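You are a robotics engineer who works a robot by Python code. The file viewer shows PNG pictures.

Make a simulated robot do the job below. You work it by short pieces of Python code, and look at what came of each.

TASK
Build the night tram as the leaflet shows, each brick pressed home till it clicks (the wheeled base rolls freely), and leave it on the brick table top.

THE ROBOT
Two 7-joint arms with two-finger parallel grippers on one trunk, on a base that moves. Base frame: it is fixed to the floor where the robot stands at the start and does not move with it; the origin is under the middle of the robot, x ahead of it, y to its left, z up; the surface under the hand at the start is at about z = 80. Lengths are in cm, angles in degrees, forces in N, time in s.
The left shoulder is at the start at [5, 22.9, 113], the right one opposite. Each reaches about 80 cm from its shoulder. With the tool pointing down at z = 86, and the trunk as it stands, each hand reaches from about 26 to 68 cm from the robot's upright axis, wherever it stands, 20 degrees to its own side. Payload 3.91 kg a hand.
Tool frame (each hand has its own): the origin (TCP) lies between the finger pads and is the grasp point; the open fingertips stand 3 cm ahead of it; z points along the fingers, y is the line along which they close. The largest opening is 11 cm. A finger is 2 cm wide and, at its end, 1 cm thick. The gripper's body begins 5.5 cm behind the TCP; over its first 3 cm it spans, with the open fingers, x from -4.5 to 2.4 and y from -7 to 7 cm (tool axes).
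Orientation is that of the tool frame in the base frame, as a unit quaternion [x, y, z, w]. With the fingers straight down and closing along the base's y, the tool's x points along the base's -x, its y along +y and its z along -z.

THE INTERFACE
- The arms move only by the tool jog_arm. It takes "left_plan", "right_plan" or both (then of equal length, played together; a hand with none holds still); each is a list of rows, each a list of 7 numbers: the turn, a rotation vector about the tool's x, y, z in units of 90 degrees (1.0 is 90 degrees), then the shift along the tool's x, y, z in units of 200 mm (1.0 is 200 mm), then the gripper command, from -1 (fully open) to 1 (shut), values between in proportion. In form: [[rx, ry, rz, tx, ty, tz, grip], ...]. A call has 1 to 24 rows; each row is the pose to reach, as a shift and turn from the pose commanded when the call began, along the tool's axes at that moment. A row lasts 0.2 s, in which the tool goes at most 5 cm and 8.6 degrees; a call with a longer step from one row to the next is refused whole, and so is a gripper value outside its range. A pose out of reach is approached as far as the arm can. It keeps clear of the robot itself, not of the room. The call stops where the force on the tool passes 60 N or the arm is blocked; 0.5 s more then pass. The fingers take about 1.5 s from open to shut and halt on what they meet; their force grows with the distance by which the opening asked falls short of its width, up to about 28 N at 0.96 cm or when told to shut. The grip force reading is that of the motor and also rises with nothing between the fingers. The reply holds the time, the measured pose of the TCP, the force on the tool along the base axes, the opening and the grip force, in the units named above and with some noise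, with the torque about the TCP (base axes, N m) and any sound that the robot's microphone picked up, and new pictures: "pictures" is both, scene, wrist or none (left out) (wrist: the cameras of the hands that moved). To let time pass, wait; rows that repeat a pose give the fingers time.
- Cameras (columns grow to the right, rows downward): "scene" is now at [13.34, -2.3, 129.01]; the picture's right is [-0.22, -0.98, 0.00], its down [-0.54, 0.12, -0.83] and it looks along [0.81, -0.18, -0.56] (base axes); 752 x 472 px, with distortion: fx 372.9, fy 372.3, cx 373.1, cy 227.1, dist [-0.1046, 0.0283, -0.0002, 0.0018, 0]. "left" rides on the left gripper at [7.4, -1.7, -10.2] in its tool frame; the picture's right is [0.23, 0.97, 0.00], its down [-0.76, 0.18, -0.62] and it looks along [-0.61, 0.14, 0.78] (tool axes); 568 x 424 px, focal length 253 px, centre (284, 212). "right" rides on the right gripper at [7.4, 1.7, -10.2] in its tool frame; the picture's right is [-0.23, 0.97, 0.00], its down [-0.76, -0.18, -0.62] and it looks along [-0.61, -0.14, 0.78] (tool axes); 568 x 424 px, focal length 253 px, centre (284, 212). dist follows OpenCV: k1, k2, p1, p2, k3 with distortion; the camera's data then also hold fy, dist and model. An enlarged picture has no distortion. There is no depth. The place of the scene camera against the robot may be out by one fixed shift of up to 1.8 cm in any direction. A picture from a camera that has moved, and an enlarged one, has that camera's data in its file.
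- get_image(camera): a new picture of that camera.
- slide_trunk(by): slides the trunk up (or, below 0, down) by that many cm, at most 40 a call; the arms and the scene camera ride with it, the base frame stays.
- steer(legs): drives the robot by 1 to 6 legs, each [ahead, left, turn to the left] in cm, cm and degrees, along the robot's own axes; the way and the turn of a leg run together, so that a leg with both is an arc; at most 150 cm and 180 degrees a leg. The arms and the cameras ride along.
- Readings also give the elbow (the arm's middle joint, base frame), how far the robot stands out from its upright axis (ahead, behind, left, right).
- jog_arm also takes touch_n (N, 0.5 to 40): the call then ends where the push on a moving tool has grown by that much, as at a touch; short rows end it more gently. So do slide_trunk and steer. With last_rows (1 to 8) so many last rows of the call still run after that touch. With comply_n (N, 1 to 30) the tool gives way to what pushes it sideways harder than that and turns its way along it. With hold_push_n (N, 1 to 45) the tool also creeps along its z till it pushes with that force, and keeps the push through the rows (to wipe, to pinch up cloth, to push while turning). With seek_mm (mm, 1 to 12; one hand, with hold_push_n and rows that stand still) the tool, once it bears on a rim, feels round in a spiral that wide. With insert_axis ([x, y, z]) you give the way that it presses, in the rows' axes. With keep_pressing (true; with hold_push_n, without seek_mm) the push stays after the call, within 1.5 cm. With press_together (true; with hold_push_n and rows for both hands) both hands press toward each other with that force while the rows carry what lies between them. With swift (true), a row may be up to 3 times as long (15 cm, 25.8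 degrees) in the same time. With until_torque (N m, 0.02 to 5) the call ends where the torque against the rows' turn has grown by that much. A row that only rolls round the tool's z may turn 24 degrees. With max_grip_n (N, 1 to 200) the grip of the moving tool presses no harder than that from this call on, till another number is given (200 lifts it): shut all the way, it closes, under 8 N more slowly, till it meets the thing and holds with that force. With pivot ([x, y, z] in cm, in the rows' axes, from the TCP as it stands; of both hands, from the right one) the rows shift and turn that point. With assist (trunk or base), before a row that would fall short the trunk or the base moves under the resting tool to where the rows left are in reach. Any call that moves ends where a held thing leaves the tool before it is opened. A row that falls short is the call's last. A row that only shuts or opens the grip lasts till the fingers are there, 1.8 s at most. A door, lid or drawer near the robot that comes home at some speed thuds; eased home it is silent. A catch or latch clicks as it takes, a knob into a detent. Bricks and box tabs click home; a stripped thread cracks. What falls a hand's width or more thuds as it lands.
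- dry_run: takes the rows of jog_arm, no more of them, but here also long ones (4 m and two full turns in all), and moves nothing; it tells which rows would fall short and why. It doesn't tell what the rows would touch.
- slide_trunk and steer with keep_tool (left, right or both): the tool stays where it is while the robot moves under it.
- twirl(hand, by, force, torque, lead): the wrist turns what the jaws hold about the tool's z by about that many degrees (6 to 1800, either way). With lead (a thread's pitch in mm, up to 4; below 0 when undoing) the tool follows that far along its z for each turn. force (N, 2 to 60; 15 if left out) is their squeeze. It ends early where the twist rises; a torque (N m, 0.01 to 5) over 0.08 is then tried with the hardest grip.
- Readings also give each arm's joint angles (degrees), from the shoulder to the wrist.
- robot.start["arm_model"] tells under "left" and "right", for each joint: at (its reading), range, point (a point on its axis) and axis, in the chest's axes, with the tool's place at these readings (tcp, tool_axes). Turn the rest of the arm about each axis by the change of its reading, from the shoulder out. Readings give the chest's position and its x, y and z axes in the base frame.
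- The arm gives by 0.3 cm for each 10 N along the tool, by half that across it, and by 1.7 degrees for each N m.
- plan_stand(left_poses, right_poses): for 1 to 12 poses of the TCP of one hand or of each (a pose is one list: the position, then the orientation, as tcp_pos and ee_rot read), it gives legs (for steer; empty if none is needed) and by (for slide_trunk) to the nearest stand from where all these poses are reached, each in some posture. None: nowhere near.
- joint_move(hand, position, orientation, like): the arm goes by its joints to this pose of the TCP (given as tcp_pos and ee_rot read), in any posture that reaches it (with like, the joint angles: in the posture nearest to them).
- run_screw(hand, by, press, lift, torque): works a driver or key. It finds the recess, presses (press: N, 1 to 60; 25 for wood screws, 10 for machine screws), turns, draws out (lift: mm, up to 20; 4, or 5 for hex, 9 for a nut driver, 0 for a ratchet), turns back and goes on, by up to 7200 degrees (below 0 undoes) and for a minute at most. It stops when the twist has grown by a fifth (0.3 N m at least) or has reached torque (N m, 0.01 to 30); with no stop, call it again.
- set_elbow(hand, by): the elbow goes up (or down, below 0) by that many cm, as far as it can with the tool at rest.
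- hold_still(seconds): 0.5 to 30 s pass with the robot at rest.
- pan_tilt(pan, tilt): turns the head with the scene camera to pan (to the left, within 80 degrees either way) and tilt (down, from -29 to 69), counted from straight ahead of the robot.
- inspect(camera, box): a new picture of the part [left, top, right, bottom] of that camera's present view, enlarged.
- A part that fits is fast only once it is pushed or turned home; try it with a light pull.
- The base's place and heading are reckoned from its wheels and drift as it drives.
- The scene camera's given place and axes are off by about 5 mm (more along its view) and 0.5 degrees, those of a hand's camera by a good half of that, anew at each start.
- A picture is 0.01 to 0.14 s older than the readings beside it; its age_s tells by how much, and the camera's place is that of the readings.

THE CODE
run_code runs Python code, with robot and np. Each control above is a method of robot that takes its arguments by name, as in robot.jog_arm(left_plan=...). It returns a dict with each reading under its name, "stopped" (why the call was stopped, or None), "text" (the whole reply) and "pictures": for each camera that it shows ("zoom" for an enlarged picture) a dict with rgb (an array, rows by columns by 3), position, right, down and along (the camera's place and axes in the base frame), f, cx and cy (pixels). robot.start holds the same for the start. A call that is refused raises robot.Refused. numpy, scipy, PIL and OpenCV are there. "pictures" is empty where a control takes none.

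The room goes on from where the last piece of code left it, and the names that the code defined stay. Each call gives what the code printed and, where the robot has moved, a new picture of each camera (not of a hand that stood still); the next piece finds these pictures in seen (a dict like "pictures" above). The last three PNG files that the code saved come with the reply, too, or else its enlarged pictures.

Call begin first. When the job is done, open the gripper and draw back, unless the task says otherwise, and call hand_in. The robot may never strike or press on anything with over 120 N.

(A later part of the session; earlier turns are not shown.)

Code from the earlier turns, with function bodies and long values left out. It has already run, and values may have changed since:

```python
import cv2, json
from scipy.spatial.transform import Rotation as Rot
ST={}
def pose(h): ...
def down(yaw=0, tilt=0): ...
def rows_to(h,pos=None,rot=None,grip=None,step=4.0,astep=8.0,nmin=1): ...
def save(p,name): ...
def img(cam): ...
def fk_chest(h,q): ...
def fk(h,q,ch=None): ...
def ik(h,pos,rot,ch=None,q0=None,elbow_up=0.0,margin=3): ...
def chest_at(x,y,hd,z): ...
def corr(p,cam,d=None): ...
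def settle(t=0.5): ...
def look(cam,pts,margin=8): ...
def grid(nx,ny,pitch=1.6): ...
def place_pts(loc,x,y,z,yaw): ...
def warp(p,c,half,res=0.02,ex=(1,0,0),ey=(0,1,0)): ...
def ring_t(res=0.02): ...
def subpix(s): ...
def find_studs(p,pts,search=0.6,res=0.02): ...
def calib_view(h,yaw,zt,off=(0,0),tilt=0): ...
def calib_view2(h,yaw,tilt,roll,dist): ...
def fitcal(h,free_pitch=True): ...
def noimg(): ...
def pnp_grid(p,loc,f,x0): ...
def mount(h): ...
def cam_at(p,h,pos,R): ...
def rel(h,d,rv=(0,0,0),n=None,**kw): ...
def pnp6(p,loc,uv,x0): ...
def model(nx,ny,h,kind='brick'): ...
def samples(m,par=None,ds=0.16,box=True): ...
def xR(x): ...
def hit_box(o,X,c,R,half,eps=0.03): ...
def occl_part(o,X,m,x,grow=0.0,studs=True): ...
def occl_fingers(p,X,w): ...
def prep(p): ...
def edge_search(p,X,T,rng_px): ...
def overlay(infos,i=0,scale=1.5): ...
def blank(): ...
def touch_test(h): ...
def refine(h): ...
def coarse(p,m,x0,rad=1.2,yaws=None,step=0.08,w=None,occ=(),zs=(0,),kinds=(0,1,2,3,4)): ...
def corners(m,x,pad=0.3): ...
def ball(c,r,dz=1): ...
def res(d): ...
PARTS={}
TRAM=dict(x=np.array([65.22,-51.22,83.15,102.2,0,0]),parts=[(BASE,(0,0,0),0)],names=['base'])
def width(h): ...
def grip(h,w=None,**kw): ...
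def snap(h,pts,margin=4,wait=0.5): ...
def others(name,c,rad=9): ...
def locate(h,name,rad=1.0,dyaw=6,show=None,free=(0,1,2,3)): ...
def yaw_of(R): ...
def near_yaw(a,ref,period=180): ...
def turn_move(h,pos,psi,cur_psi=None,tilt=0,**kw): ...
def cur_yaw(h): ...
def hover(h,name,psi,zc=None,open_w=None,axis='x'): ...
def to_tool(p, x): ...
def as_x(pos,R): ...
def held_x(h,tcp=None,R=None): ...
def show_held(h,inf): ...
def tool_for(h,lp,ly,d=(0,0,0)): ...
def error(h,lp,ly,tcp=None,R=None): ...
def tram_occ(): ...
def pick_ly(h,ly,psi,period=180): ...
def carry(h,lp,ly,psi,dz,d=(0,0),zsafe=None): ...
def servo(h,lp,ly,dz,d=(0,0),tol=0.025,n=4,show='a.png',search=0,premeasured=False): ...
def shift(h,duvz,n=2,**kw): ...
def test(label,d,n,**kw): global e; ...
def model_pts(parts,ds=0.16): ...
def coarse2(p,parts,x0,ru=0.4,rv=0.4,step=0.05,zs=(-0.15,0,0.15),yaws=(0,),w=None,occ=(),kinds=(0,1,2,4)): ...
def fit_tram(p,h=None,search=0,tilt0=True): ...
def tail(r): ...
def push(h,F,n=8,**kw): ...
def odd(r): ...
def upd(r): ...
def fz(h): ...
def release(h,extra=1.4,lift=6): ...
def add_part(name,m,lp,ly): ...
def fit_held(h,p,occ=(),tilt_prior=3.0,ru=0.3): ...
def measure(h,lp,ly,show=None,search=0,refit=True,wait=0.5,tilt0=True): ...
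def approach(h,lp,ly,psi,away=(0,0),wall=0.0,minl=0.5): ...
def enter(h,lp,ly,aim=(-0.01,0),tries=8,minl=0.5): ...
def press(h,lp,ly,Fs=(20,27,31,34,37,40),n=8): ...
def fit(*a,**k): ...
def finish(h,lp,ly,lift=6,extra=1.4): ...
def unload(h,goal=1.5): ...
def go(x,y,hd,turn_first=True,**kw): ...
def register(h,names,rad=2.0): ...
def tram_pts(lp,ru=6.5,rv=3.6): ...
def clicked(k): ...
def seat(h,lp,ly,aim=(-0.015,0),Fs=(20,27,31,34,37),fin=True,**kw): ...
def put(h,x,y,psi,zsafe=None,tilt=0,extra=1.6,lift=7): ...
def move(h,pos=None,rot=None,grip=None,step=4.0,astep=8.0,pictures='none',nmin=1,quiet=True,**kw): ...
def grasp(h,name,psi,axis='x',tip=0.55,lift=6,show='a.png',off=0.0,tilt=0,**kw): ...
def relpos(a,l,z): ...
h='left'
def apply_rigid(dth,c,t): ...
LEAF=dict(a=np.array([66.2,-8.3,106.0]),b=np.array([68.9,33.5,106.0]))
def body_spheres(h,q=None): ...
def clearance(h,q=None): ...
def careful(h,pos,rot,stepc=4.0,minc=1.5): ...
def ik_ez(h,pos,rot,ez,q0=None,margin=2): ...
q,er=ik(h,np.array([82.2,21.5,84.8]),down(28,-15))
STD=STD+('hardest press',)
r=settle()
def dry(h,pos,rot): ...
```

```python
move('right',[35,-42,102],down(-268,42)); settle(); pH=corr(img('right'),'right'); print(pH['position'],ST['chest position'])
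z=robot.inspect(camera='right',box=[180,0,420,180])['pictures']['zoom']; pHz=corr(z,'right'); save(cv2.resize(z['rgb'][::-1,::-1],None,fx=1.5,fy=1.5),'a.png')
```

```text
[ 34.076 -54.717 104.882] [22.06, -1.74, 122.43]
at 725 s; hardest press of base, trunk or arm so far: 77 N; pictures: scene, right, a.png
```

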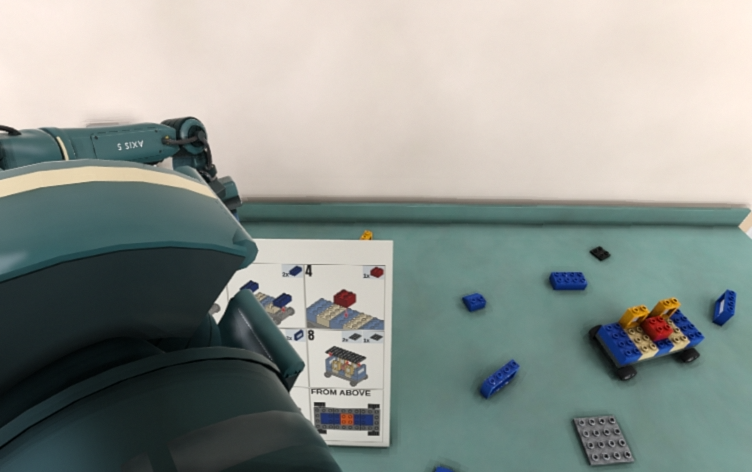

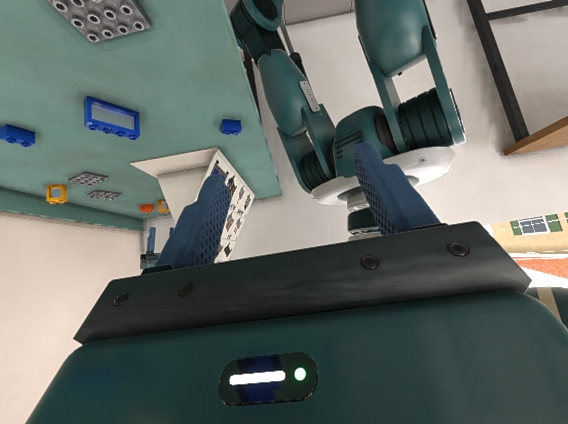

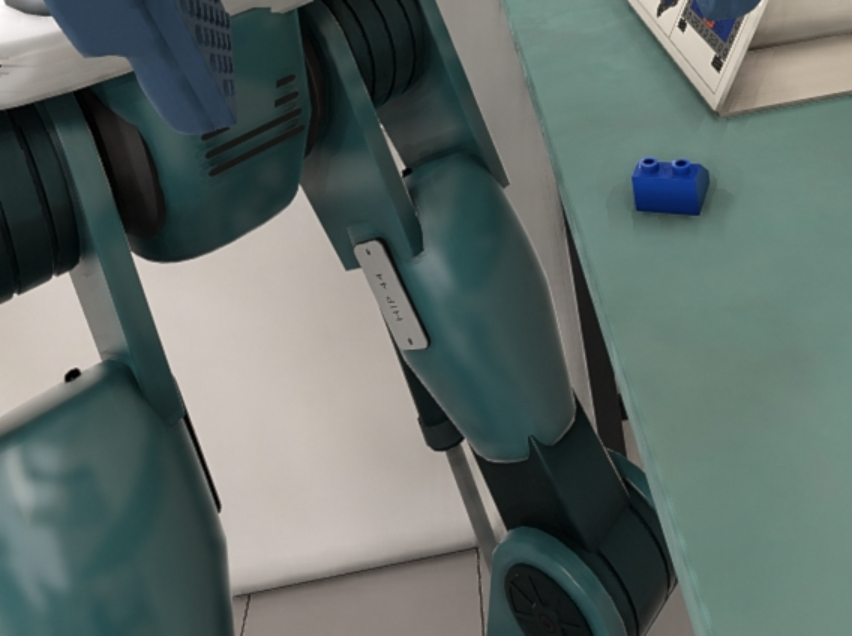

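```python
careful('left',[85,16,104],down(28,-10),minc=2.5); careful('left',[85,8,112],down(20,0),minc=2.5)
move('right',[30,-46,104],down(-185,10)); move('right',relpos(34,-26,108),down(-105))
x0,y0,h0=ST['robot x, y, heading']; go(x0-4.5,y0+2,h0)
r=upd(robot.slide_trunk(by=ST['trunk travel left (down, up)'][1]-0.3)); print(ST['chest position'],ST['trunk travel left (down, up)'],r['stopped'])
h='left'; print(clearance(h),ST['left_tcp_pos'],ST['left_elbow'])
for tgt,R in(([82.2,21.5,84.8],down(28,-15)),([88.9,23,83.7],down(18)),([88.5,5.5,83.1],down(24)),([91.5,-5,85],down(-25)),([82.4,-5.6,83.1],down(17))):
  for ez in(118,122,126):
    q,er=ik_ez(h,np.array(tgt),R,ez); print(tgt,ez,q.round(),round(er,2),clearance(h,q),fk(h,q)[2][3].round())
```

```text
at [ 84.93  16.14 104.24] elbow [62.07, 33.07, 121.83] {'leaf': (10.2, 'fore'), 'part': (10.9, 'upper'), 'wall': (8.4, 'wrist')} [92.6, 109.5, -90.7, 90.9, -82.0, 96.4, -117.0]
  at [ 85.01   7.93 112.02] elbow [65.81, 29.76, 122.72] {'leaf': (9.8, 'upper'), 'part': (13.1, 'upper'), 'wall': (9.8, 'hand')} [93.7, 100.1, -77.3, 99.3, -87.9, 106.1, -107.8]
  at [17.63, 0.2, -52.9] None
  **  stopped: the arm was blocked (the scanner: something stands in the trunk's way); the commanded pose is now the measured one
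[17.54, 0.28, 123.39] [-45.5, 4.8] the arm was blocked (the scanner: something stands in the trunk's way); the commanded pose is now the measured one
{'leaf': (11.3, 'finger'), 'part': (12.9, 'upper'), 'wall': (14.6, 'hand')} [80.4, 10.15, 112.9] [60.91, 31.67, 123.82]
[82.2, 21.5, 84.8] 118 [ 101.   93. -145.   65.  -56.   62. -142.] 0.02 {'leaf': (4.2, 'fore'), 'part': (9.5, 'hand'), 'wall': (10.3, 'wrist')} [ 63.  29. 122.]
[82.2, 21.5, 84.8] 122 [  88.   92. -134.   65.  -54.   61. -142.] 0.0 {'leaf': (4.3, 'fore'), 'part': (9.5, 'hand'), 'wall': (10.3, 'wrist')} [ 64.  29. 122.]
[82.2, 21.5, 84.8] 126 [ -54.  104.  -18.   65.  -19.   51. -159.] 0.0 {'leaf': (7.1, 'fore'), 'part': (9.5, 'hand'), 'wall': (10.3, 'wrist')} [ 67.  23. 126.]
[88.9, 23, 83.7] 118 [ -14.   82.  -18.   56.  -78.   59. -146.] 0.0 {'leaf': (1.9, 'fore'), 'part': (8.7, 'hand'), 'wall': (7.1, 'hand')} [ 64.  28. 118.]
[88.9, 23, 83.7] 122 [  91.   84. -145.   56.  -53.   48. -152.] 0.0 {'leaf': (5.0, 'fore'), 'part': (8.7, 'hand'), 'wall': (7.1, 'hand')} [ 66.  25. 122.]
[88.9, 23, 83.7] 126 [  91.   84. -145.   56.  -53.   48. -152.] 0.02 {'leaf': (5.0, 'fore'), 'part': (8.7, 'hand'), 'wall': (7.1, 'hand')} [ 66.  25. 122.]
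[88.5, 5.5, 83.1] 118 [  61.   73.  -95.   62.  -82.   57. -116.] 0.0 {'leaf': (3.5, 'fore'), 'part': (17.0, 'upper'), 'wall': (5.9, 'hand')} [ 68.  20. 118.]
[88.5, 5.5, 83.1] 122 [  91.   68. -142.   62.  -60.   47. -121.] 0.0 {'leaf': (6.4, 'fore'), 'part': (21.9, 'upper'), 'wall': (5.9, 'hand')} [ 69.  17. 122.]
[88.5, 5.5, 83.1] 126 [  92.   67. -145.   62.  -58.   46. -122.] 0.02 {'leaf': (6.6, 'fore'), 'part': (22.3, 'upper'), 'wall': (5.9, 'hand')} [ 69.  17. 122.]
[91.5, -5, 85] 118 [  76.   55. -113.   43.  -69.   61. -167.] 0.0 {'leaf': (5.2, 'upper'), 'part': (26.4, 'upper'), 'wall': (2.7, 'hand')} [ 69.  10. 118.]
[91.5, -5, 85] 122 [  84.   52. -134.   44.  -54.   56. -170.] 0.07 {'leaf': (6.7, 'fore'), 'part': (28.4, 'upper'), 'wall': (2.7, 'hand')} [ 70.   8. 120.]
[91.5, -5, 85] 126 [  85.   51. -136.   45.  -52.   55. -170.] 0.17 {'leaf': (7.0, 'fore'), 'part': (28.4, 'upper'), 'wall': (2.8, 'hand')} [ 70.   8. 120.]
[82.4, -5.6, 83.1] 118 [  70.   66. -103.   74.  -90.   58. -101.] 0.0 {'leaf': (3.1, 'fore'), 'part': (20.7, 'upper'), 'wall': (11.8, 'hand')} [ 69.  16. 118.]
[82.4, -5.6, 83.1] 122 [  90.   61. -135.   74.  -75.   47. -102.] 0.0 {'leaf': (5.8, 'fore'), 'part': (25.2, 'upper'), 'wall': (11.8, 'hand')} [ 70.  13. 122.]
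[82.4, -5.6, 83.1] 126 [  95.   58. -145.   74.  -68.   43. -104.] 0.01 {'leaf': (6.4, 'fore'), 'part': (27.3, 'upper'), 'wall': (11.8, 'hand')} [ 70.  11. 123.]
at 739 s; hardest press of base, trunk or arm so far: 77 N; pictures: scene, right, left
```

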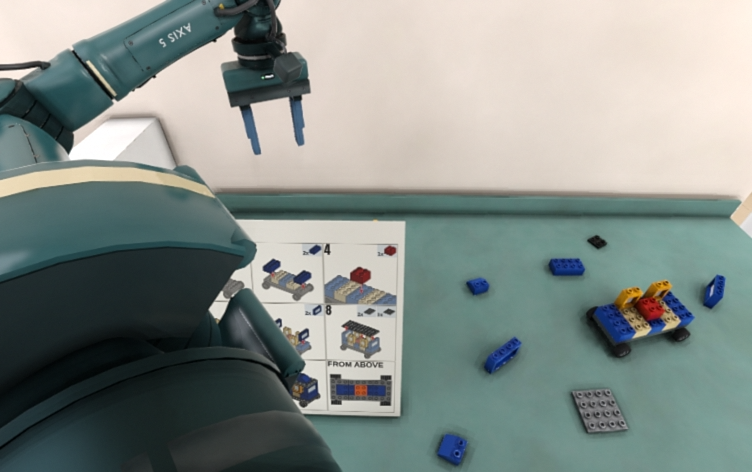

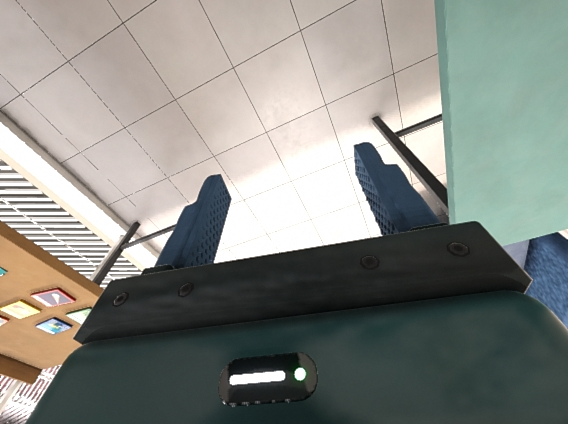

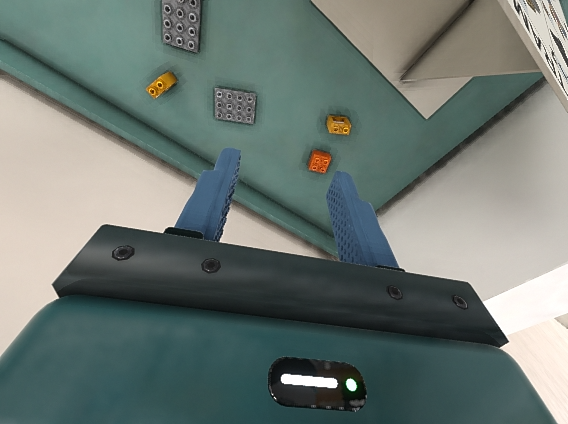

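```python
_upd0=upd
def upd(r):
    _upd0(r)
    if 'leant' in r['text']: raise RuntimeError('leant on something')
    return r
_move0=move
GUARD={'on':True}
def move(h,pos=None,rot=None,**kw):
    if ST['chest position'][2]>122.9 and ST['robot x, y, heading'][0]>13:
        print('  trunk crept up to',ST['chest position'][2]); raise RuntimeError('trunk high')
    if h=='left' and GUARD['on']:
        p0,R0=pose(h); q,er=ik(h,p0 if pos is None else np.array(pos,float),R0 if rot is None else rot); c=clearance(h,q)
        if min(v[0] for v in c.values())<1.2: raise RuntimeError('would be too close %s'%c)
    return _move0(h,pos,rot,**kw)
r=upd(robot.slide_trunk(by=-1.9)); print(ST['chest position'])
register(h,['pl3','orange','yw4'],rad=1.5)
careful(h,[84,19,100],down(28,-17),minc=2.5)
careful(h,[83,21.5,92],down(28,-17),minc=2.5,stepc=3); print(ST['chest position'])
q,er=ik(h,np.array([82.2,21.5,85.2]),down(28,-17)); print(q,clearance(h,q))
locate(h,'yw4',rad=0.8,show='a.png')
```

```text
[17.57, 0.25, 121.78]
  pl3 [ 88.718   5.292  80.558 114.526] moved [ 0.2  -0.19  0.08  0.22] inl 0.95
  orange [88.89  22.846 81.691 18.297] moved [-0.01 -0.16  0.04  0.2 ] inl 0.99
  yw4 [ 81.552  21.004  83.469 118.14 ] moved [ 0.19  0.11 -0.09  0.2 ] inl 0.96
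  drift 0.20693826172344268 at parts [ 0.125 -0.081]
  at [83.87 19.16 99.84] elbow [60.82, 31.91, 121.57] {'leaf': (8.5, 'fore'), 'part': (10.9, 'upper'), 'wall': (7.8, 'wrist')} [84.8, 101.3, -92.5, 72.6, -73.3, 93.7, -128.3]
  at [82.83 21.52 92.09] elbow [60.82, 32.2, 121.76] {'leaf': (6.2, 'fore'), 'part': (9.2, 'hand'), 'wall': (9.2, 'wrist')} [79.0, 101.0, -104.2, 70.9, -66.1, 78.7, -135.5]
[17.53, 0.41, 121.25]
[  73.08    94.307 -114.408   66.005  -55.911   66.282 -141.363] {'leaf': (3.6, 'fore'), 'part': (9.3, 'hand'), 'wall': (9.7, 'wrist')}
  yw4 [ 81.378  21.068  83.64  118.007] moved [-0.17  0.06  0.17 -0.13] inl 0.94
at 748 s; hardest press of base, trunk or arm so far: 77 N; pictures: scene, right, left, a.png
```

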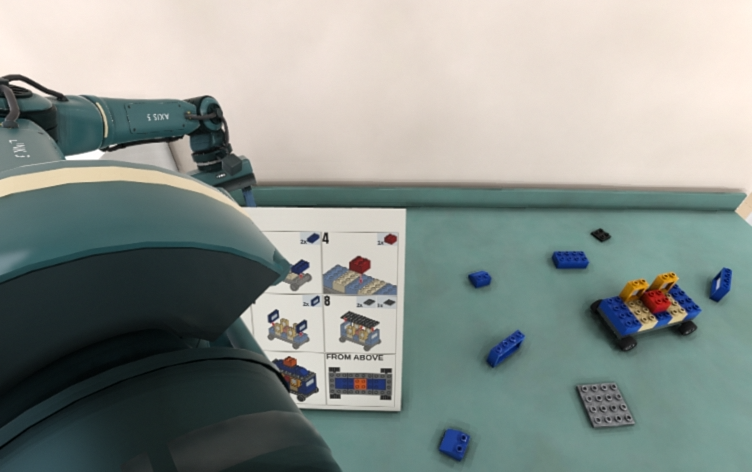

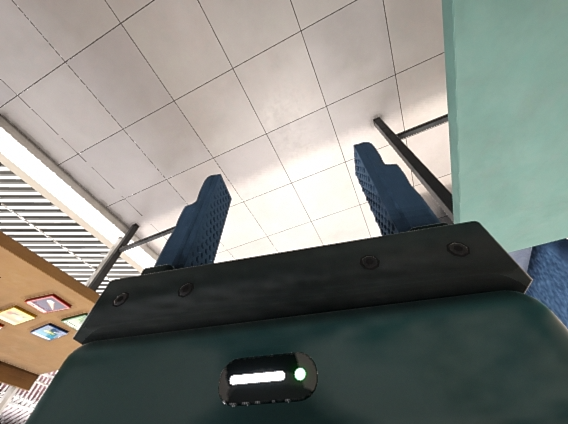

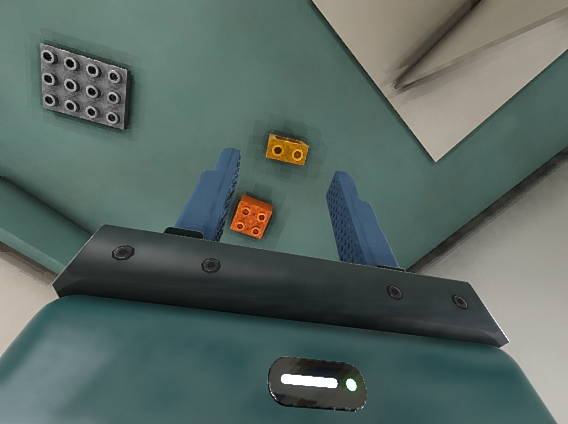

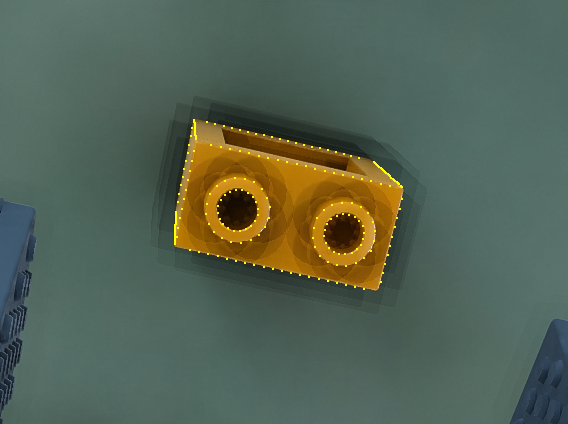

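```python
grasp(h,'yw4',28,tip=2.2,tilt=-17,lift=8); print(clearance(h),ST['left_elbow'],ST['chest position'])
careful(h,[84,14,100],down(24,-17),minc=2)
careful(h,[82,-14,99],down(10,-17),minc=2)
careful(h,[69,-32,94],down(0,-17),minc=2)
put(h,67,-33,0,tilt=-17); print(clearance(h),ST['chest position'])
```

```text
yw4 [ 81.396  21.022  83.624 117.895] moved [ 0.02 -0.05 -0.02 -0.11] inl 0.93
  yw4 [ 81.523  20.991  83.692 117.922] moved [ 0.13 -0.03  0.07  0.03] inl 0.94
  grip 3.08 27.8 [0.8, -0.6, 0.2]
  held in hand [ -0.46  -0.01  -1.45  90.04 -17.23   0.36] inl 0.97 w 3.08 Fg 27.4
{'leaf': (6.7, 'fore'), 'part': (9.3, 'hand'), 'wall': (9.6, 'wrist')} [60.67, 32.23, 122.19] [17.54, 0.41, 121.25]
  at [ 83.99  14.15 100.03] elbow [62.29, 30.11, 121.56] {'leaf': (8.8, 'fore'), 'part': (12.0, 'upper'), 'wall': (7.4, 'wrist')} [79.0, 96.9, -86.6, 75.7, -73.0, 92.7, -124.8]
  at [ 82.14 -14.05  98.92] elbow [69.49, 10.8, 118.99] {'leaf': (6.4, 'upper'), 'part': (25.8, 'upper'), 'wall': (6.8, 'wrist')} [82.4, 58.0, -85.8, 62.7, -77.0, 92.8, -112.4]
  at [ 69.   -32.    93.88] elbow [66.43, -3.5, 116.37] {'leaf': (3.4, 'upper'), 'part': (27.3, 'upper'), 'wall': (18.6, 'wrist')} [80.7, 30.0, -89.8, 55.0, -77.5, 85.7, -103.6]
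Traceback (most recent call last):
  File "code75", line 6, in <module>
    put(h,67,-33,0,tilt=-17); print(clearance(h),ST['chest position'])
    ~~~^^^^^^^^^^^^^^^^^^^^^
  File "code58", line 12, in put
    turn_move(h,[pos[0],pos[1],z],psi,tilt=tilt); move(h,pos+[0,0,0.9],R,step=2); settle()
                                                  ~~~~^^^^^^^^^^^^^^^^^^^^^^^^^^
  File "code74", line 14, in move
    if min(v[0] for v in c.values())<1.2: raise RuntimeError('would be too close %s'%c)
                                          ^^^^^^^^^^^^^^^^^^^^^^^^^^^^^^^^^^^^^^^^^^^^^
RuntimeError: would be too close {'leaf': (-0.3, 'fore'), 'part': (27.3, 'upper'), 'wall': (19.6, 'wrist')}
at 772 s; hardest press of base, trunk or arm so far: 77 N; pictures: scene, left, a.png
```

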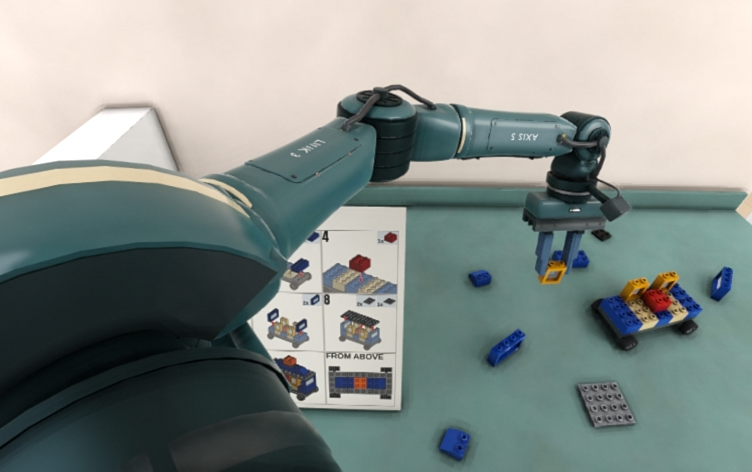

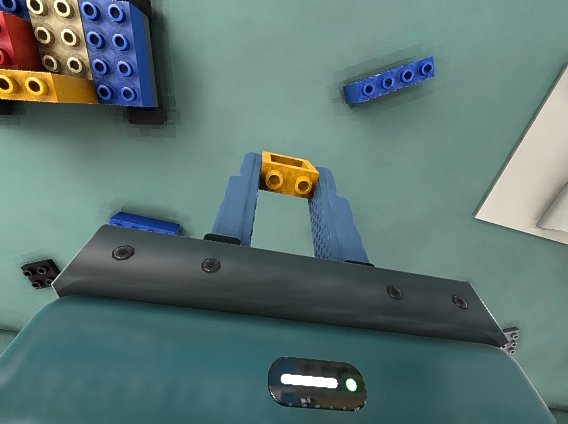

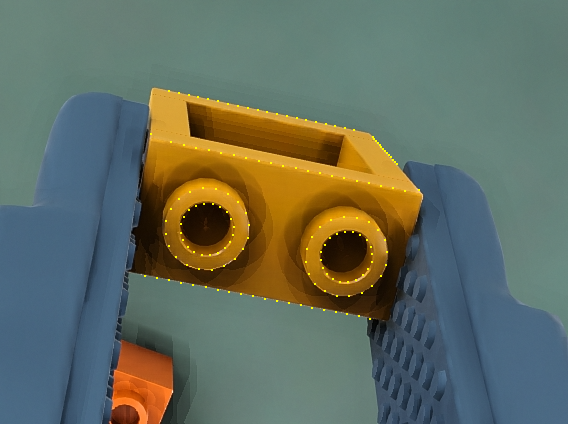

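```python
print({n:x.round(1) for n,(m,x) in PARTS.items()},TRAM['x'].round(1))
for R,z_ in((down(0,-17),85.2),(down(0),83.2)):
  print('   ',[y for y in range(-16,-41,-4)])
  for x_ in range(46,90,4):
    row=[]
    for y in range(-16,-41,-4):
        q,er=ik(h,np.array([x_,y,z_]),R); row.append(clearance(h,q)['leaf'][0] if er<0.05 else np.nan)
    print(x_,np.array(row))
```

```text
{'yw3': array([ 91.7,  -5.1,  83.2, 155. ]), 'bw1': array([ 59.5, -25.2,  83.7, 120.9]), 'slA': array([ 46. , -14.4,  81.9,  58.6]), 'slB': array([ 75.8, -25.2,  81.2,  15.5]), 'p44': array([ 49.8, -38.3,  80.6,  -0.9]), 'pl2': array([82.6, -5.7, 80.4, 17.4]), 'pl3': array([ 88.7,   5.3,  80.6, 114.5]), 'black': array([ 87. , -56.4,  80.6,  24.8]), 'bw2': array([ 69.9, -72.6,  83.6, 137. ]), 'blueD': array([ 79.3, -45.4,  81.3,  86.8]), 'orange': array([88.9, 22.8, 81.7, 18.3])} [ 64.1 -52.4  83.2  99.4   0.1   0.1]
    [-16, -20, -24, -28, -32, -36, -40]
46 [-2.1 -2.4 -2.4 -2.2 -1.5 -0.1  2.9]
50 [-1.9 -2.1 -2.  -1.6 -1.3 -0.4  2.2]
54 [-1.7 -2.  -2.3 -2.2 -1.2 -0.4  2.1]
58 [-3.9 -3.5 -2.3 -2.3 -1.5 -0.3  2.5]
62 [-3.1 -2.5 -1.8 -2.  -1.4 -0.1  4.3]
66 [-0.4 -0.4 -0.8 -1.5 -1.3  0.5  nan]
70 [ 0.7  0.3 -0.2 -0.9 -0.8  nan  nan]
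74 [ 1.4  0.8  0.  -0.8  1.7  nan  nan]
78 [ 1.1  0.3 -0.4  nan  nan  nan  nan]
82 [ 0.4 -0.4  nan  nan  nan  nan  nan]
86 [nan nan nan nan nan nan nan]
    [-16, -20, -24, -28, -32, -36, -40]
46 [-4.8 -4.4 -3.6 -2.4 -0.9  1.6  5.1]
50 [-3.  -3.1 -2.8 -2.2 -1.1  0.7  4. ]
54 [-2.2 -2.3 -2.1 -1.6 -0.9  0.3  3.2]
58 [-2.3 -2.5 -2.5 -2.1 -0.7  0.2  2.9]
62 [-3.4 -3.3 -2.4 -2.4 -1.1  0.3  3. ]
66 [-4.2 -3.6 -2.3 -2.2 -1.1  0.4  4.1]
70 [-1.5 -1.4 -1.2 -1.7 -1.1  0.6  nan]
74 [ 0.2 -0.  -0.5 -1.2 -0.8  2.8  nan]
78 [ 1.   0.7  0.1 -0.8  0.   nan  nan]
82 [ 1.5  0.7 -0.1 -1.2  nan  nan  nan]
86 [ 0.8 -0.1 -1.6  nan  nan  nan  nan]
at 772 s; hardest press of base, trunk or arm so far: 77 N; pictures: none, as the robot has not moved
```

```python
careful(h,[72,-26,100],down(0,-17),minc=2)
CX,CY,CH=ST['robot x, y, heading']; print(CX,CY,CH)
go(CX-2.3,CY-37,CH); print(ST['left_tcp_pos'],ST['left_elbow'],clearance(h),ST['chest position'])
r=upd(robot.pan_tilt(pan=15,tilt=45))
move(h,[56,-58,99],down(0,-17)); 
register(h,['p44','bw2'],rad=1.6)
```

```text
at [ 71.98 -25.95 100.09] elbow [69.15, 3.27, 119.13] {'leaf': (6.3, 'upper'), 'part': (27.3, 'upper'), 'wall': (15.8, 'wrist')} [85.5, 43.0, -87.5, 67.3, -75.8, 91.8, -102.9]
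17.6 0.22 -52.9
  at [15.4, -36.67, -52.2] None
[69.84, -62.47, 100.0] [66.58, -33.55, 119.21] {'leaf': (21.1, 'upper'), 'part': (62.4, 'upper'), 'wall': (15.8, 'wrist')} [15.03, -36.82, 120.95]
  p44 [ 49.218 -38.274  80.618  -0.731] moved [-0.6   0.05  0.    0.2 ] inl 0.97
  bw2 [ 69.517 -72.345  83.84  142.646] moved [-0.38  0.25  0.28  5.65] inl 0.80
  drift 2.926463751034229 at parts [-0.49   0.148]
at 781 s; hardest press of base, trunk or arm so far: 77 N; pictures: scene, right, left, 1358_zoom.png, 1360_zoom.png
```

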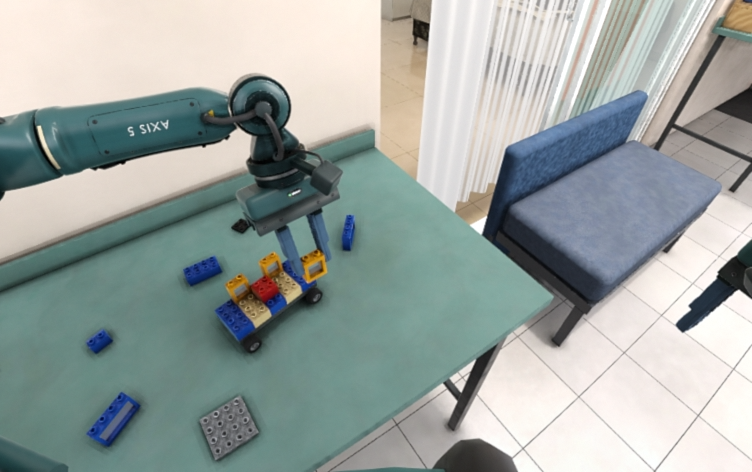

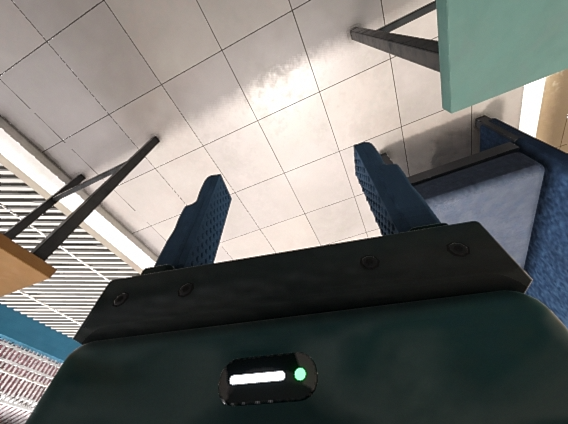

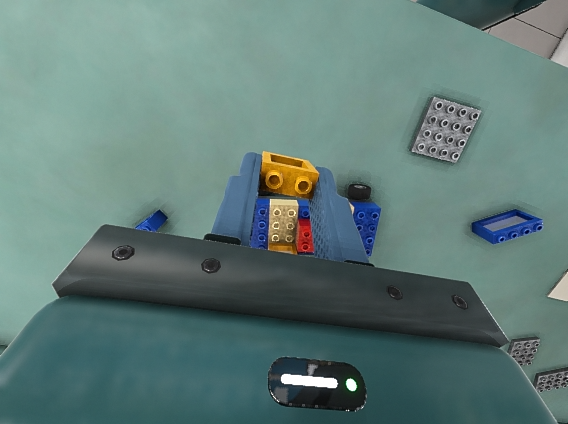

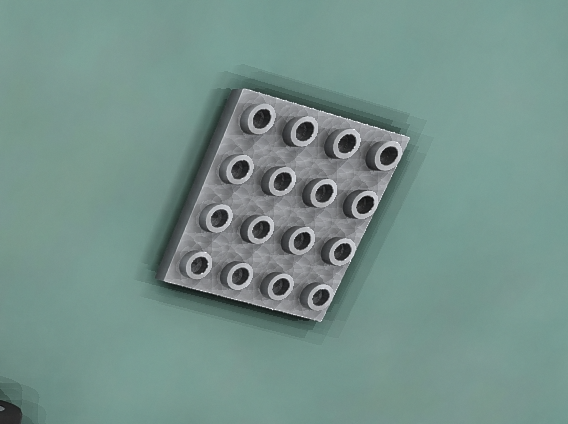

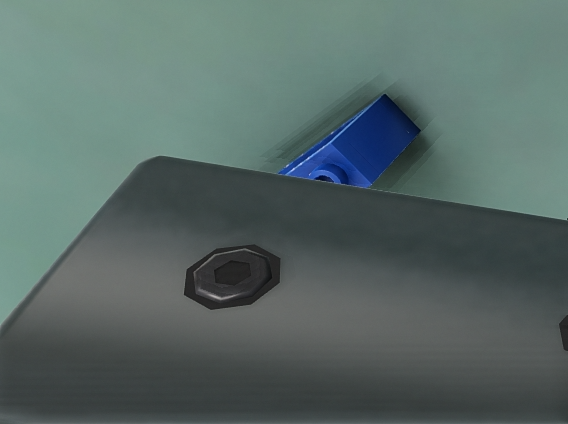

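```python
keep={n:PARTS[n][1].copy() for n in('p44','bw2')}
apply_rigid(-2.73,[59.36,-55.3],[0,0]); PARTS['p44'][1]=keep['p44']; PARTS['bw2'][1]=keep['bw2']; PARTS['bw2'][1][3]=137.2
for k in LEAF: LEAF[k]=LEAF[k]+[-0.5,0.1,0]
def register(h,names,rad=2.0):
    A=[];B=[];good=[]
    for n in names:
        old=PARTS[n][1].copy(); xx,inf=locate(h,n,rad=rad,dyaw=4)
        if inf['inl']>0.75 and inf['n']>150: A.append(old); B.append(xx[:4]); good.append(n)
        else: PARTS[n][1]=old; print('  skipped',n,inf['n'])
    A=np.array(A);B=np.array(B); dth=np.median(B[:,3]-A[:,3]); R=Rot.from_euler('z',dth,degrees=True)
    t=(B[:,:3]-R.apply(A[:,:3])).mean(0); t[2]=0; print('  drift',round(dth,2),'at parts',(B-A)[:,:2].mean(0))
    for n in PARTS:
        if n not in good: x=PARTS[n][1]; x[:3]=R.apply(x[:3])+t; x[3]+=dth
    TRAM['x'][:3]=R.apply(TRAM['x'][:3])+t; TRAM['x'][3]+=dth
    for k in LEAF: LEAF[k]=R.apply(LEAF[k])+t
put(h,51,-54,0,tilt=-17); print(clearance(h),ST['chest position'],ST['left_joint angles'])
```

```text
touch [ 51.98 -54.14  84.89]
  put: top at 83.64 (should be 83.84) F 0.21
  yw4 [ 51.117 -54.186  83.67   90.247] moved [ 0.   -0.04 -0.17  0.01] inl 0.94
{'leaf': (13.3, 'upper'), 'part': (60.7, 'upper'), 'wall': (25.9, 'upper')} [15.03, -36.83, 120.9] [73.9, 56.2, -91.6, 114.2, -87.8, 74.5, -72.0]
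at 790 s; hardest press of base, trunk or arm so far: 77 N; pictures: scene, left, a.png
```

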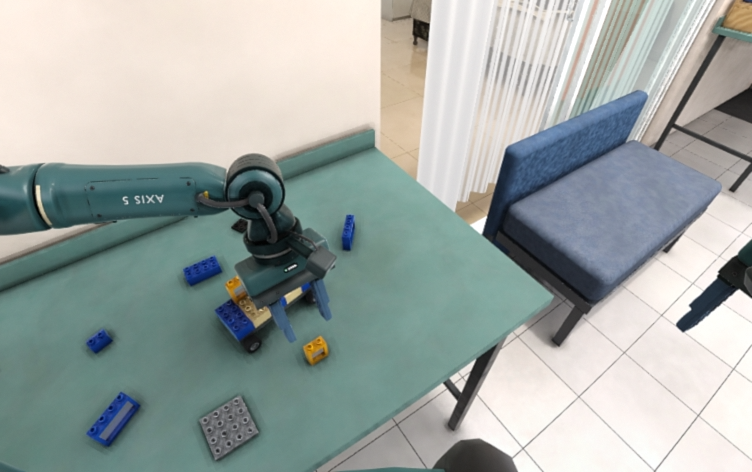

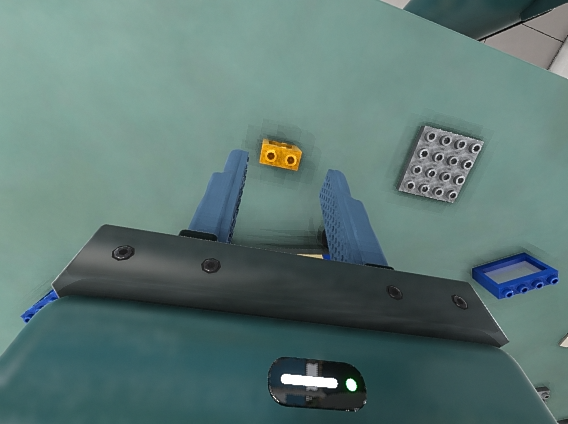

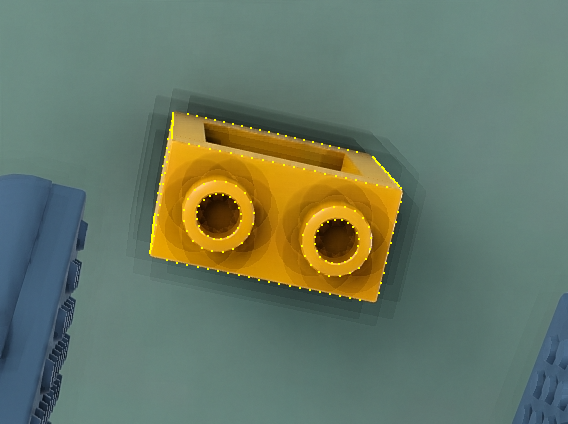

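```python
def walk_clear(dx,dy):
    c0=list(ST['chest position']); worst=(99,)
    try:
        for t in np.linspace(0,1,16):
            ST['chest position']=[c0[0]+dx*t,c0[1]+dy*t,c0[2]]
            for k,v in clearance('left').items():
                if v[0]<worst[0]: worst=(v[0],k,v[1],round(t,2))
    finally: ST['chest position']=c0
    return worst
def walk_to(x,y):
    x0,y0,h0=ST['robot x, y, heading']; w=walk_clear(x-x0,y-y0); print('  walk clearance',w)
    if w[0]<3.5: raise RuntimeError('walk too close')
    d=Rot.from_euler('z',-h0,degrees=True).apply([x-x0,y-y0,0]); r=upd(robot.steer(legs=[[float(d[0]),float(d[1]),0.0]])); print('  at',r['robot x, y, heading'],r['stopped'],ST['chest position'])
    if r['stopped']: raise RuntimeError('walk stopped')
def travel_pose(psi=10,tilt=0):
    x0,y0,h0=ST['robot x, y, heading']; p0=pose('left')[0]
    if p0[2]<99: move('left',[p0[0],p0[1],100])
    careful('left',[x0+63,y0-12,104],down(psi,tilt),minc=2)
travel_pose()
walk_to(17.2,0.2)
careful(h,[85,6,102],down(18),minc=2); register(h,['pl3','yw3','pl2'],rad=1.6)
careful(h,[87,20,96],down(18),minc=2); locate(h,'orange',rad=1.2,show='a.png')
q,er=ik(h,np.r_[PARTS['orange'][1][:2],83.8],down(18)); print(q,er,clearance(h,q))
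```

```text
at [ 78.29 -48.86 104.1 ] elbow [66.94, -21.05, 120.79] {'leaf': (12.8, 'upper'), 'part': (56.8, 'upper'), 'wall': (13.6, 'hand')} [88.6, 66.2, -84.9, 85.3, -90.7, 93.8, -98.7]
  walk clearance (8.0, 'leaf', 'upper', np.float64(0.73))
  at [16.05, -0.31, -52.2] None [16.64, -0.49, 121.18]
  at [ 85.12   6.07 102.12] elbow [63.67, 26.86, 121.35] {'leaf': (8.8, 'upper'), 'part': (13.7, 'upper'), 'wall': (9.7, 'hand')} [83.4, 89.7, -83.8, 85.4, -89.9, 89.6, -114.1]
  pl3 [ 88.409   5.2    80.683 114.644] moved [ 0.39 -0.34  0.12 -0.08] inl 1.00
  yw3 [ 91.124  -5.339  83.861 155.289] moved [ 0.12 -0.45  0.67  0.06] inl 0.83
  pl2 [82.324 -5.916 80.705 17.563] moved [ 0.35 -0.42  0.33 -0.05] inl 0.99
  drift -0.05 at parts [ 0.289 -0.403]
  at [87.21 19.99 96.08] elbow [60.06, 31.33, 121.57] {'leaf': (7.6, 'fore'), 'part': (11.4, 'upper'), 'wall': (8.5, 'hand')} [76.3, 100.1, -90.5, 75.0, -83.8, 77.2, -135.5]
  orange [88.592 22.672 81.685 18.385] moved [ 0.15 -0.02 -0.01 -0.05] inl 0.96
[  61.391   88.39  -102.775   57.417  -65.338   55.652 -148.424] 6.47952680719176e-05 {'leaf': (2.7, 'fore'), 'part': (9.1, 'hand'), 'wall': (7.4, 'hand')}
at 810 s; hardest press of base, trunk or arm so far: 77 N; pictures: scene, right, left, a.png
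```

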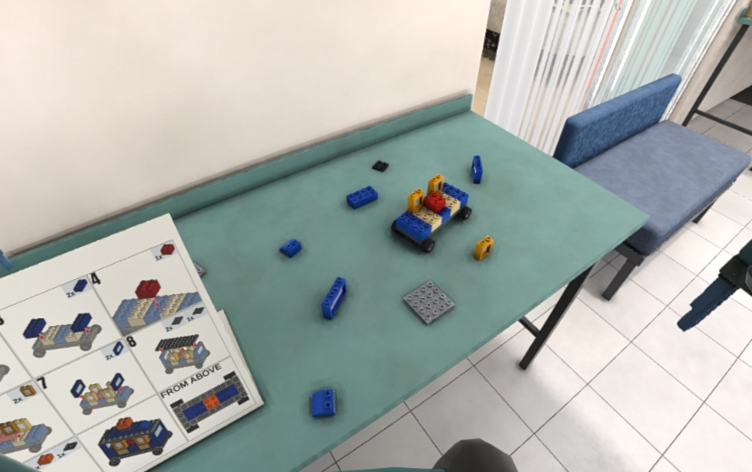

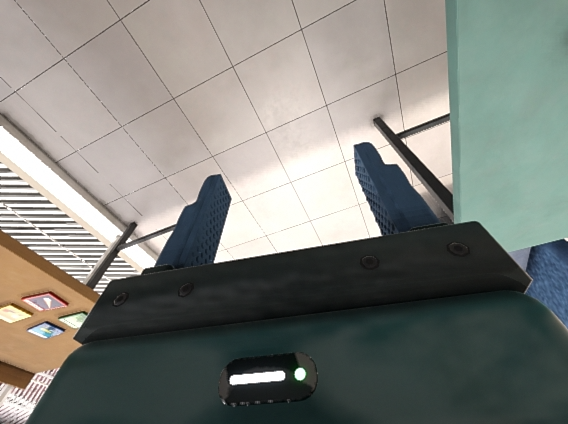

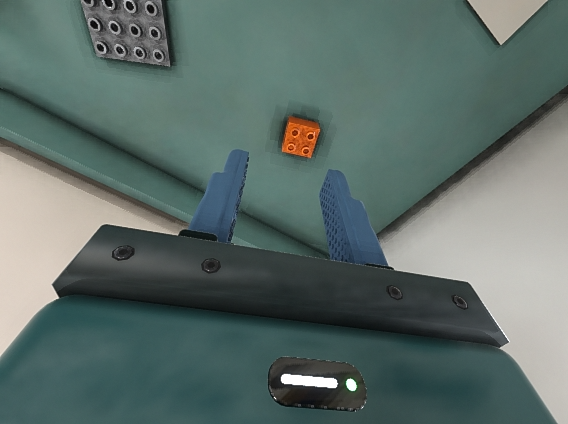

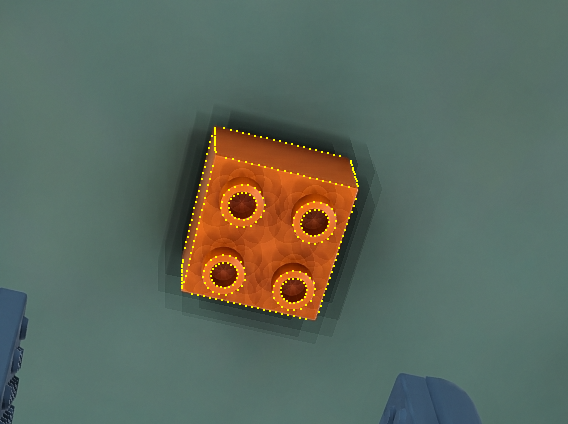

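```python
grip(h,5.6); careful(h,[88.6,22.6,89],down(18.4),minc=2,stepc=2.5)
grasp(h,'orange',18,axis='y',tip=0.8,lift=7); print(clearance(h),ST['chest position'])
careful(h,[87,18,99],down(18),minc=2); travel_pose()
walk_to(16.5,-38)
move(h,[58,-68,100],down(0)); register(h,['yw4'],rad=1.6)
put(h,50,-73,0); print(clearance(h),ST['chest position'],ST['left_joint angles'])
```

```text
at [88.51 22.41 89.02] elbow [62.05, 29.14, 120.75] {'leaf': (4.9, 'fore'), 'part': (9.4, 'hand'), 'wall': (7.3, 'hand')} [70.0, 94.1, -99.9, 63.7, -74.2, 64.3, -143.7]
  orange [88.492 22.675 81.809 18.37 ] moved [-0.1   0.    0.12 -0.02] inl 0.95
  orange [88.491 22.786 81.799 18.399] moved [-0.    0.11 -0.01  0.03] inl 0.97
  grip 3.05 28.1 [-0.7, -0.3, -0.3]
  held in hand [ 0.07 -0.01 -1.97  0.06 -0.4  -0.19] inl 0.89 w 3.05 Fg 28.4
{'leaf': (5.7, 'fore'), 'part': (9.1, 'hand'), 'wall': (7.3, 'hand')} [16.65, -0.45, 120.78]
  at [86.96 17.87 99.03] elbow [60.32, 31.21, 121.73] {'leaf': (8.6, 'fore'), 'part': (11.5, 'upper'), 'wall': (8.8, 'hand')} [74.9, 99.7, -83.1, 77.9, -86.1, 82.7, -131.7]
  at [ 79.04 -12.49 103.97] elbow [67.92, 15.6, 119.46] {'leaf': (6.5, 'upper'), 'part': (21.9, 'upper'), 'wall': (15.2, 'hand')} [80.7, 66.2, -74.5, 87.4, -94.1, 96.6, -97.6]
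  walk clearance (6.5, 'leaf', 'upper', np.float64(0.0))
  at [17.51, -37.6, -51.3] None [17.66, -37.82, 121.34]
  yw4 [ 51.567 -53.99   83.735  90.215] moved [0.21 0.56 0.07 0.02] inl 0.84
  drift 0.02 at parts [0.21  0.564]
  touch [ 49.89 -72.9   83.74]
  put: top at 81.77 (should be 81.92) F -0.2
  orange [ 50.076 -72.868  81.757   0.213] moved [-0.04 -0.03 -0.16  0.04] inl 0.92
{'leaf': (27.3, 'upper'), 'part': (63.1, 'upper'), 'wall': (29.4, 'upper')} [17.57, -37.72, 121.41] [72.1, 16.8, -86.3, 82.6, -106.3, 86.5, -62.7]
at 845 s; hardest press of base, trunk or arm so far: 77 N; pictures: scene, right, left, a.png
```

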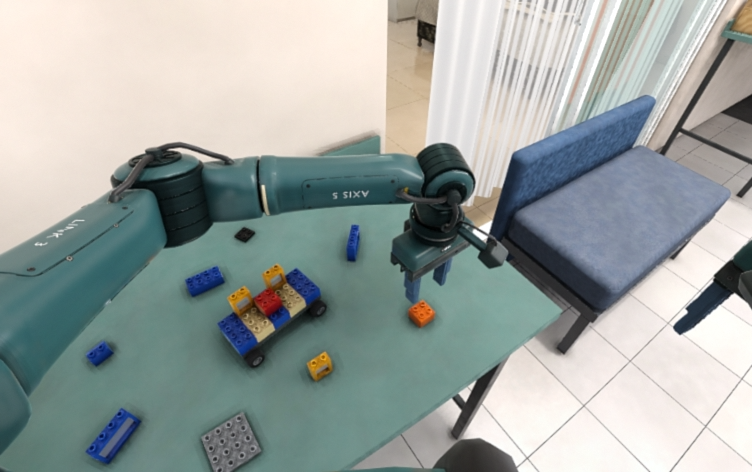

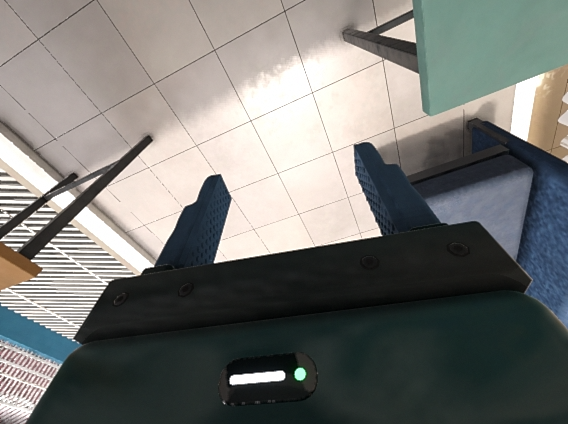

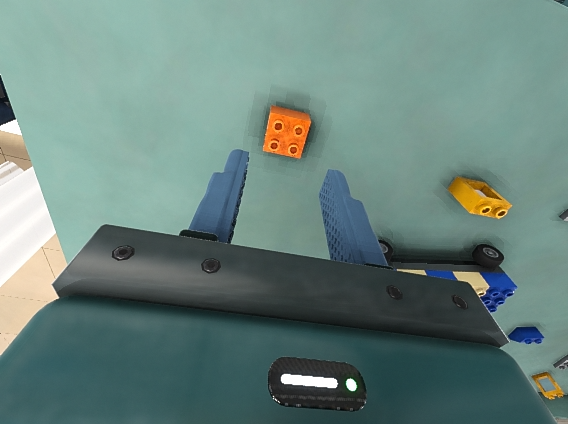

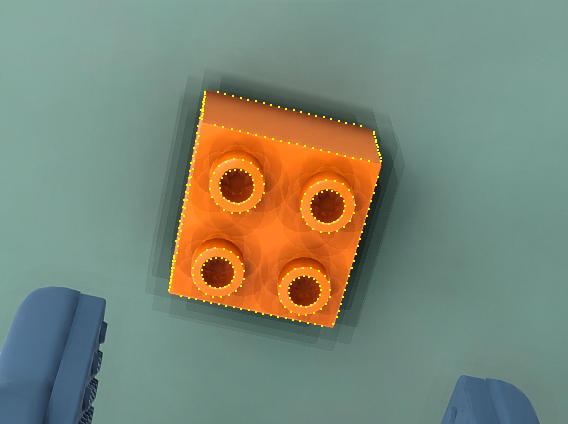

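```python
travel_pose(); walk_to(17.8,0)
careful(h,[85,3,100],down(24),minc=2); register(h,['pl3','yw3','pl2'],rad=1.6)
x=PARTS['pl3'][1]; grip(h,8.8); careful(h,[x[0],x[1],89],down(24.6),minc=2,stepc=3)
q,er=ik(h,np.r_[x[:2],83.0],down(24.6)); print(q,er,clearance(h,q))
locate(h,'pl3',rad=0.6,show='a.png')
```

```text
at [ 80.47 -49.66 103.88] elbow [69.0, -21.94, 119.52] {'leaf': (12.5, 'upper'), 'part': (57.3, 'upper'), 'wall': (11.4, 'hand')} [80.0, 64.9, -73.7, 85.9, -94.6, 96.8, -98.7]
  walk clearance (6.5, 'leaf', 'upper', np.float64(0.87))
  at [18.72, -1.04, -51.2] None [18.42, -1.18, 121.45]
  at [84.86  2.8  99.97] elbow [65.48, 26.01, 121.0] {'leaf': (8.1, 'upper'), 'part': (14.2, 'upper'), 'wall': (9.4, 'hand')} [71.0, 87.1, -74.4, 90.0, -90.9, 86.6, -101.9]
  pl3 [ 88.574   5.519  80.484 114.734] moved [-0.02 -0.26 -0.2   0.07] inl 0.99
  yw3 [ 91.378  -5.016  83.504 155.3  ] moved [ 0.06 -0.26 -0.36 -0.01] inl 0.93
  pl2 [82.518 -5.605 80.5   17.675] moved [ 0.   -0.27 -0.21  0.09] inl 0.92
  drift 0.07 at parts [ 0.015 -0.261]
  at [88.69  5.51 89.05] elbow [66.81, 23.68, 118.34] {'leaf': (4.7, 'fore'), 'part': (14.4, 'upper'), 'wall': (5.7, 'hand')} [59.9, 80.8, -79.9, 73.9, -89.0, 69.7, -111.4]
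[  54.237   75.773  -82.228   67.344  -87.32    61.82  -113.835] 1.1845330825625415e-05 {'leaf': (2.2, 'fore'), 'part': (14.9, 'upper'), 'wall': (5.8, 'hand')}
  pl3 [ 88.616   5.621  80.566 114.973] moved [0.04 0.1  0.08 0.24] inl 0.99
at 868 s; hardest press of base, trunk or arm so far: 77 N; pictures: scene, right, left, a.png
```

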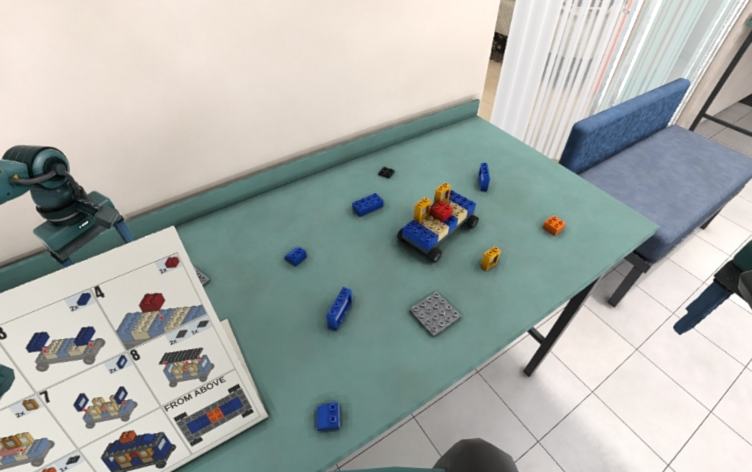

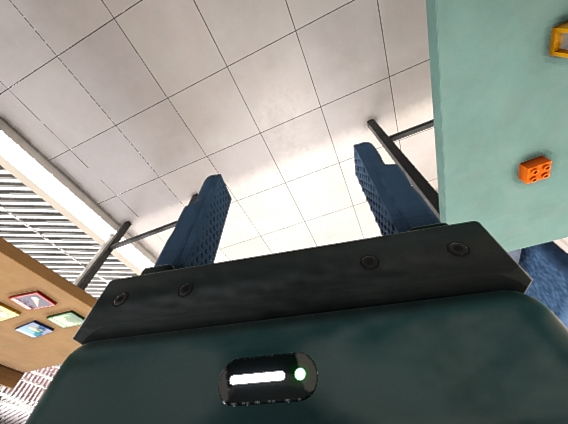

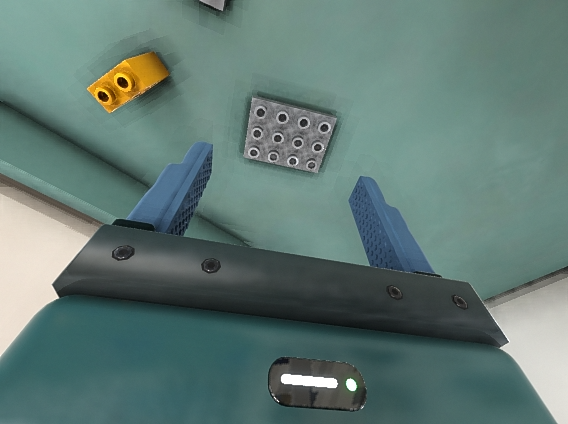

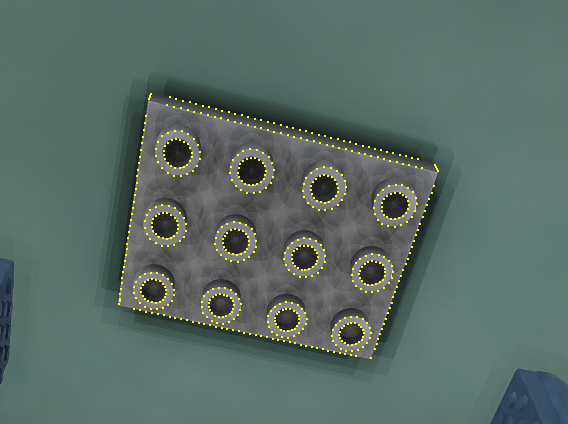

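```python
grasp(h,'pl3',25,axis='x',tip=0.1,lift=7); print(clearance(h),ST['chest position'])
careful(h,[87,4,99],down(20),minc=2); travel_pose()
walk_to(16.0,-38)
move(h,[58,-68,100],down(0)); register(h,['yw4','orange'],rad=1.6)
put(h,59,-70,0); print(clearance(h),ST['chest position'],ST['left_joint angles'])
```

```text
pl3 [ 88.547   5.684  80.507 114.864] moved [-0.07  0.06 -0.06 -0.11] inl 0.98
  pl3 [ 88.49    5.614  80.652 114.849] moved [-0.06 -0.07  0.14 -0.02] inl 0.99
  grip 6.3 28.1 [0.3, 0.7, 0.1]
  held in hand [-0.08 -0.02 -2.47 90.06 -0.23 -0.19] inl 0.91 w 6.3 Fg 27.8
{'leaf': (5.1, 'fore'), 'part': (14.3, 'upper'), 'wall': (5.7, 'hand')} [18.43, -1.18, 121.45]
  at [87.06  4.15 99.11] elbow [66.08, 25.37, 120.29] {'leaf': (7.5, 'upper'), 'part': (14.3, 'upper'), 'wall': (7.5, 'hand')} [66.5, 85.6, -70.9, 83.8, -91.4, 85.6, -110.6]
  at [ 81.71 -13.04 103.77] elbow [69.81, 14.7, 119.23] {'leaf': (6.6, 'upper'), 'part': (22.7, 'upper'), 'wall': (12.6, 'hand')} [77.5, 64.0, -71.0, 84.8, -96.3, 96.7, -99.5]
  walk clearance (6.5, 'leaf', 'upper', np.float64(0.33))
  at [16.33, -37.75, -51.7] None [16.06, -37.73, 122.04]
  yw4 [ 51.682 -53.921  83.817  90.516] moved [0.04 0.37 0.08 0.23] inl 0.82
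  orange [ 50.146 -72.887  81.83    0.428] moved [-0.03  0.29  0.07  0.15] inl 0.99
  skipped orange 141
  drift 0.23 at parts [0.037 0.373]
  touch [ 59.14 -69.84  82.97]
  put: top at 80.47 (should be 80.60) F 0.07
  pl3 [ 59.107 -69.987  80.536  90.255] moved [-0.   -0.13 -0.06 -0.03] inl 0.99
{'leaf': (24.7, 'upper'), 'part': (63.5, 'upper'), 'wall': (28.0, 'upper')} [16.15, -37.89, 122.07] [68.4, 28.5, -80.6, 80.0, -108.3, 85.4, -77.4]
at 898 s; hardest press of base, trunk or arm so far: 77 N; pictures: scene, right, left, a.png
```

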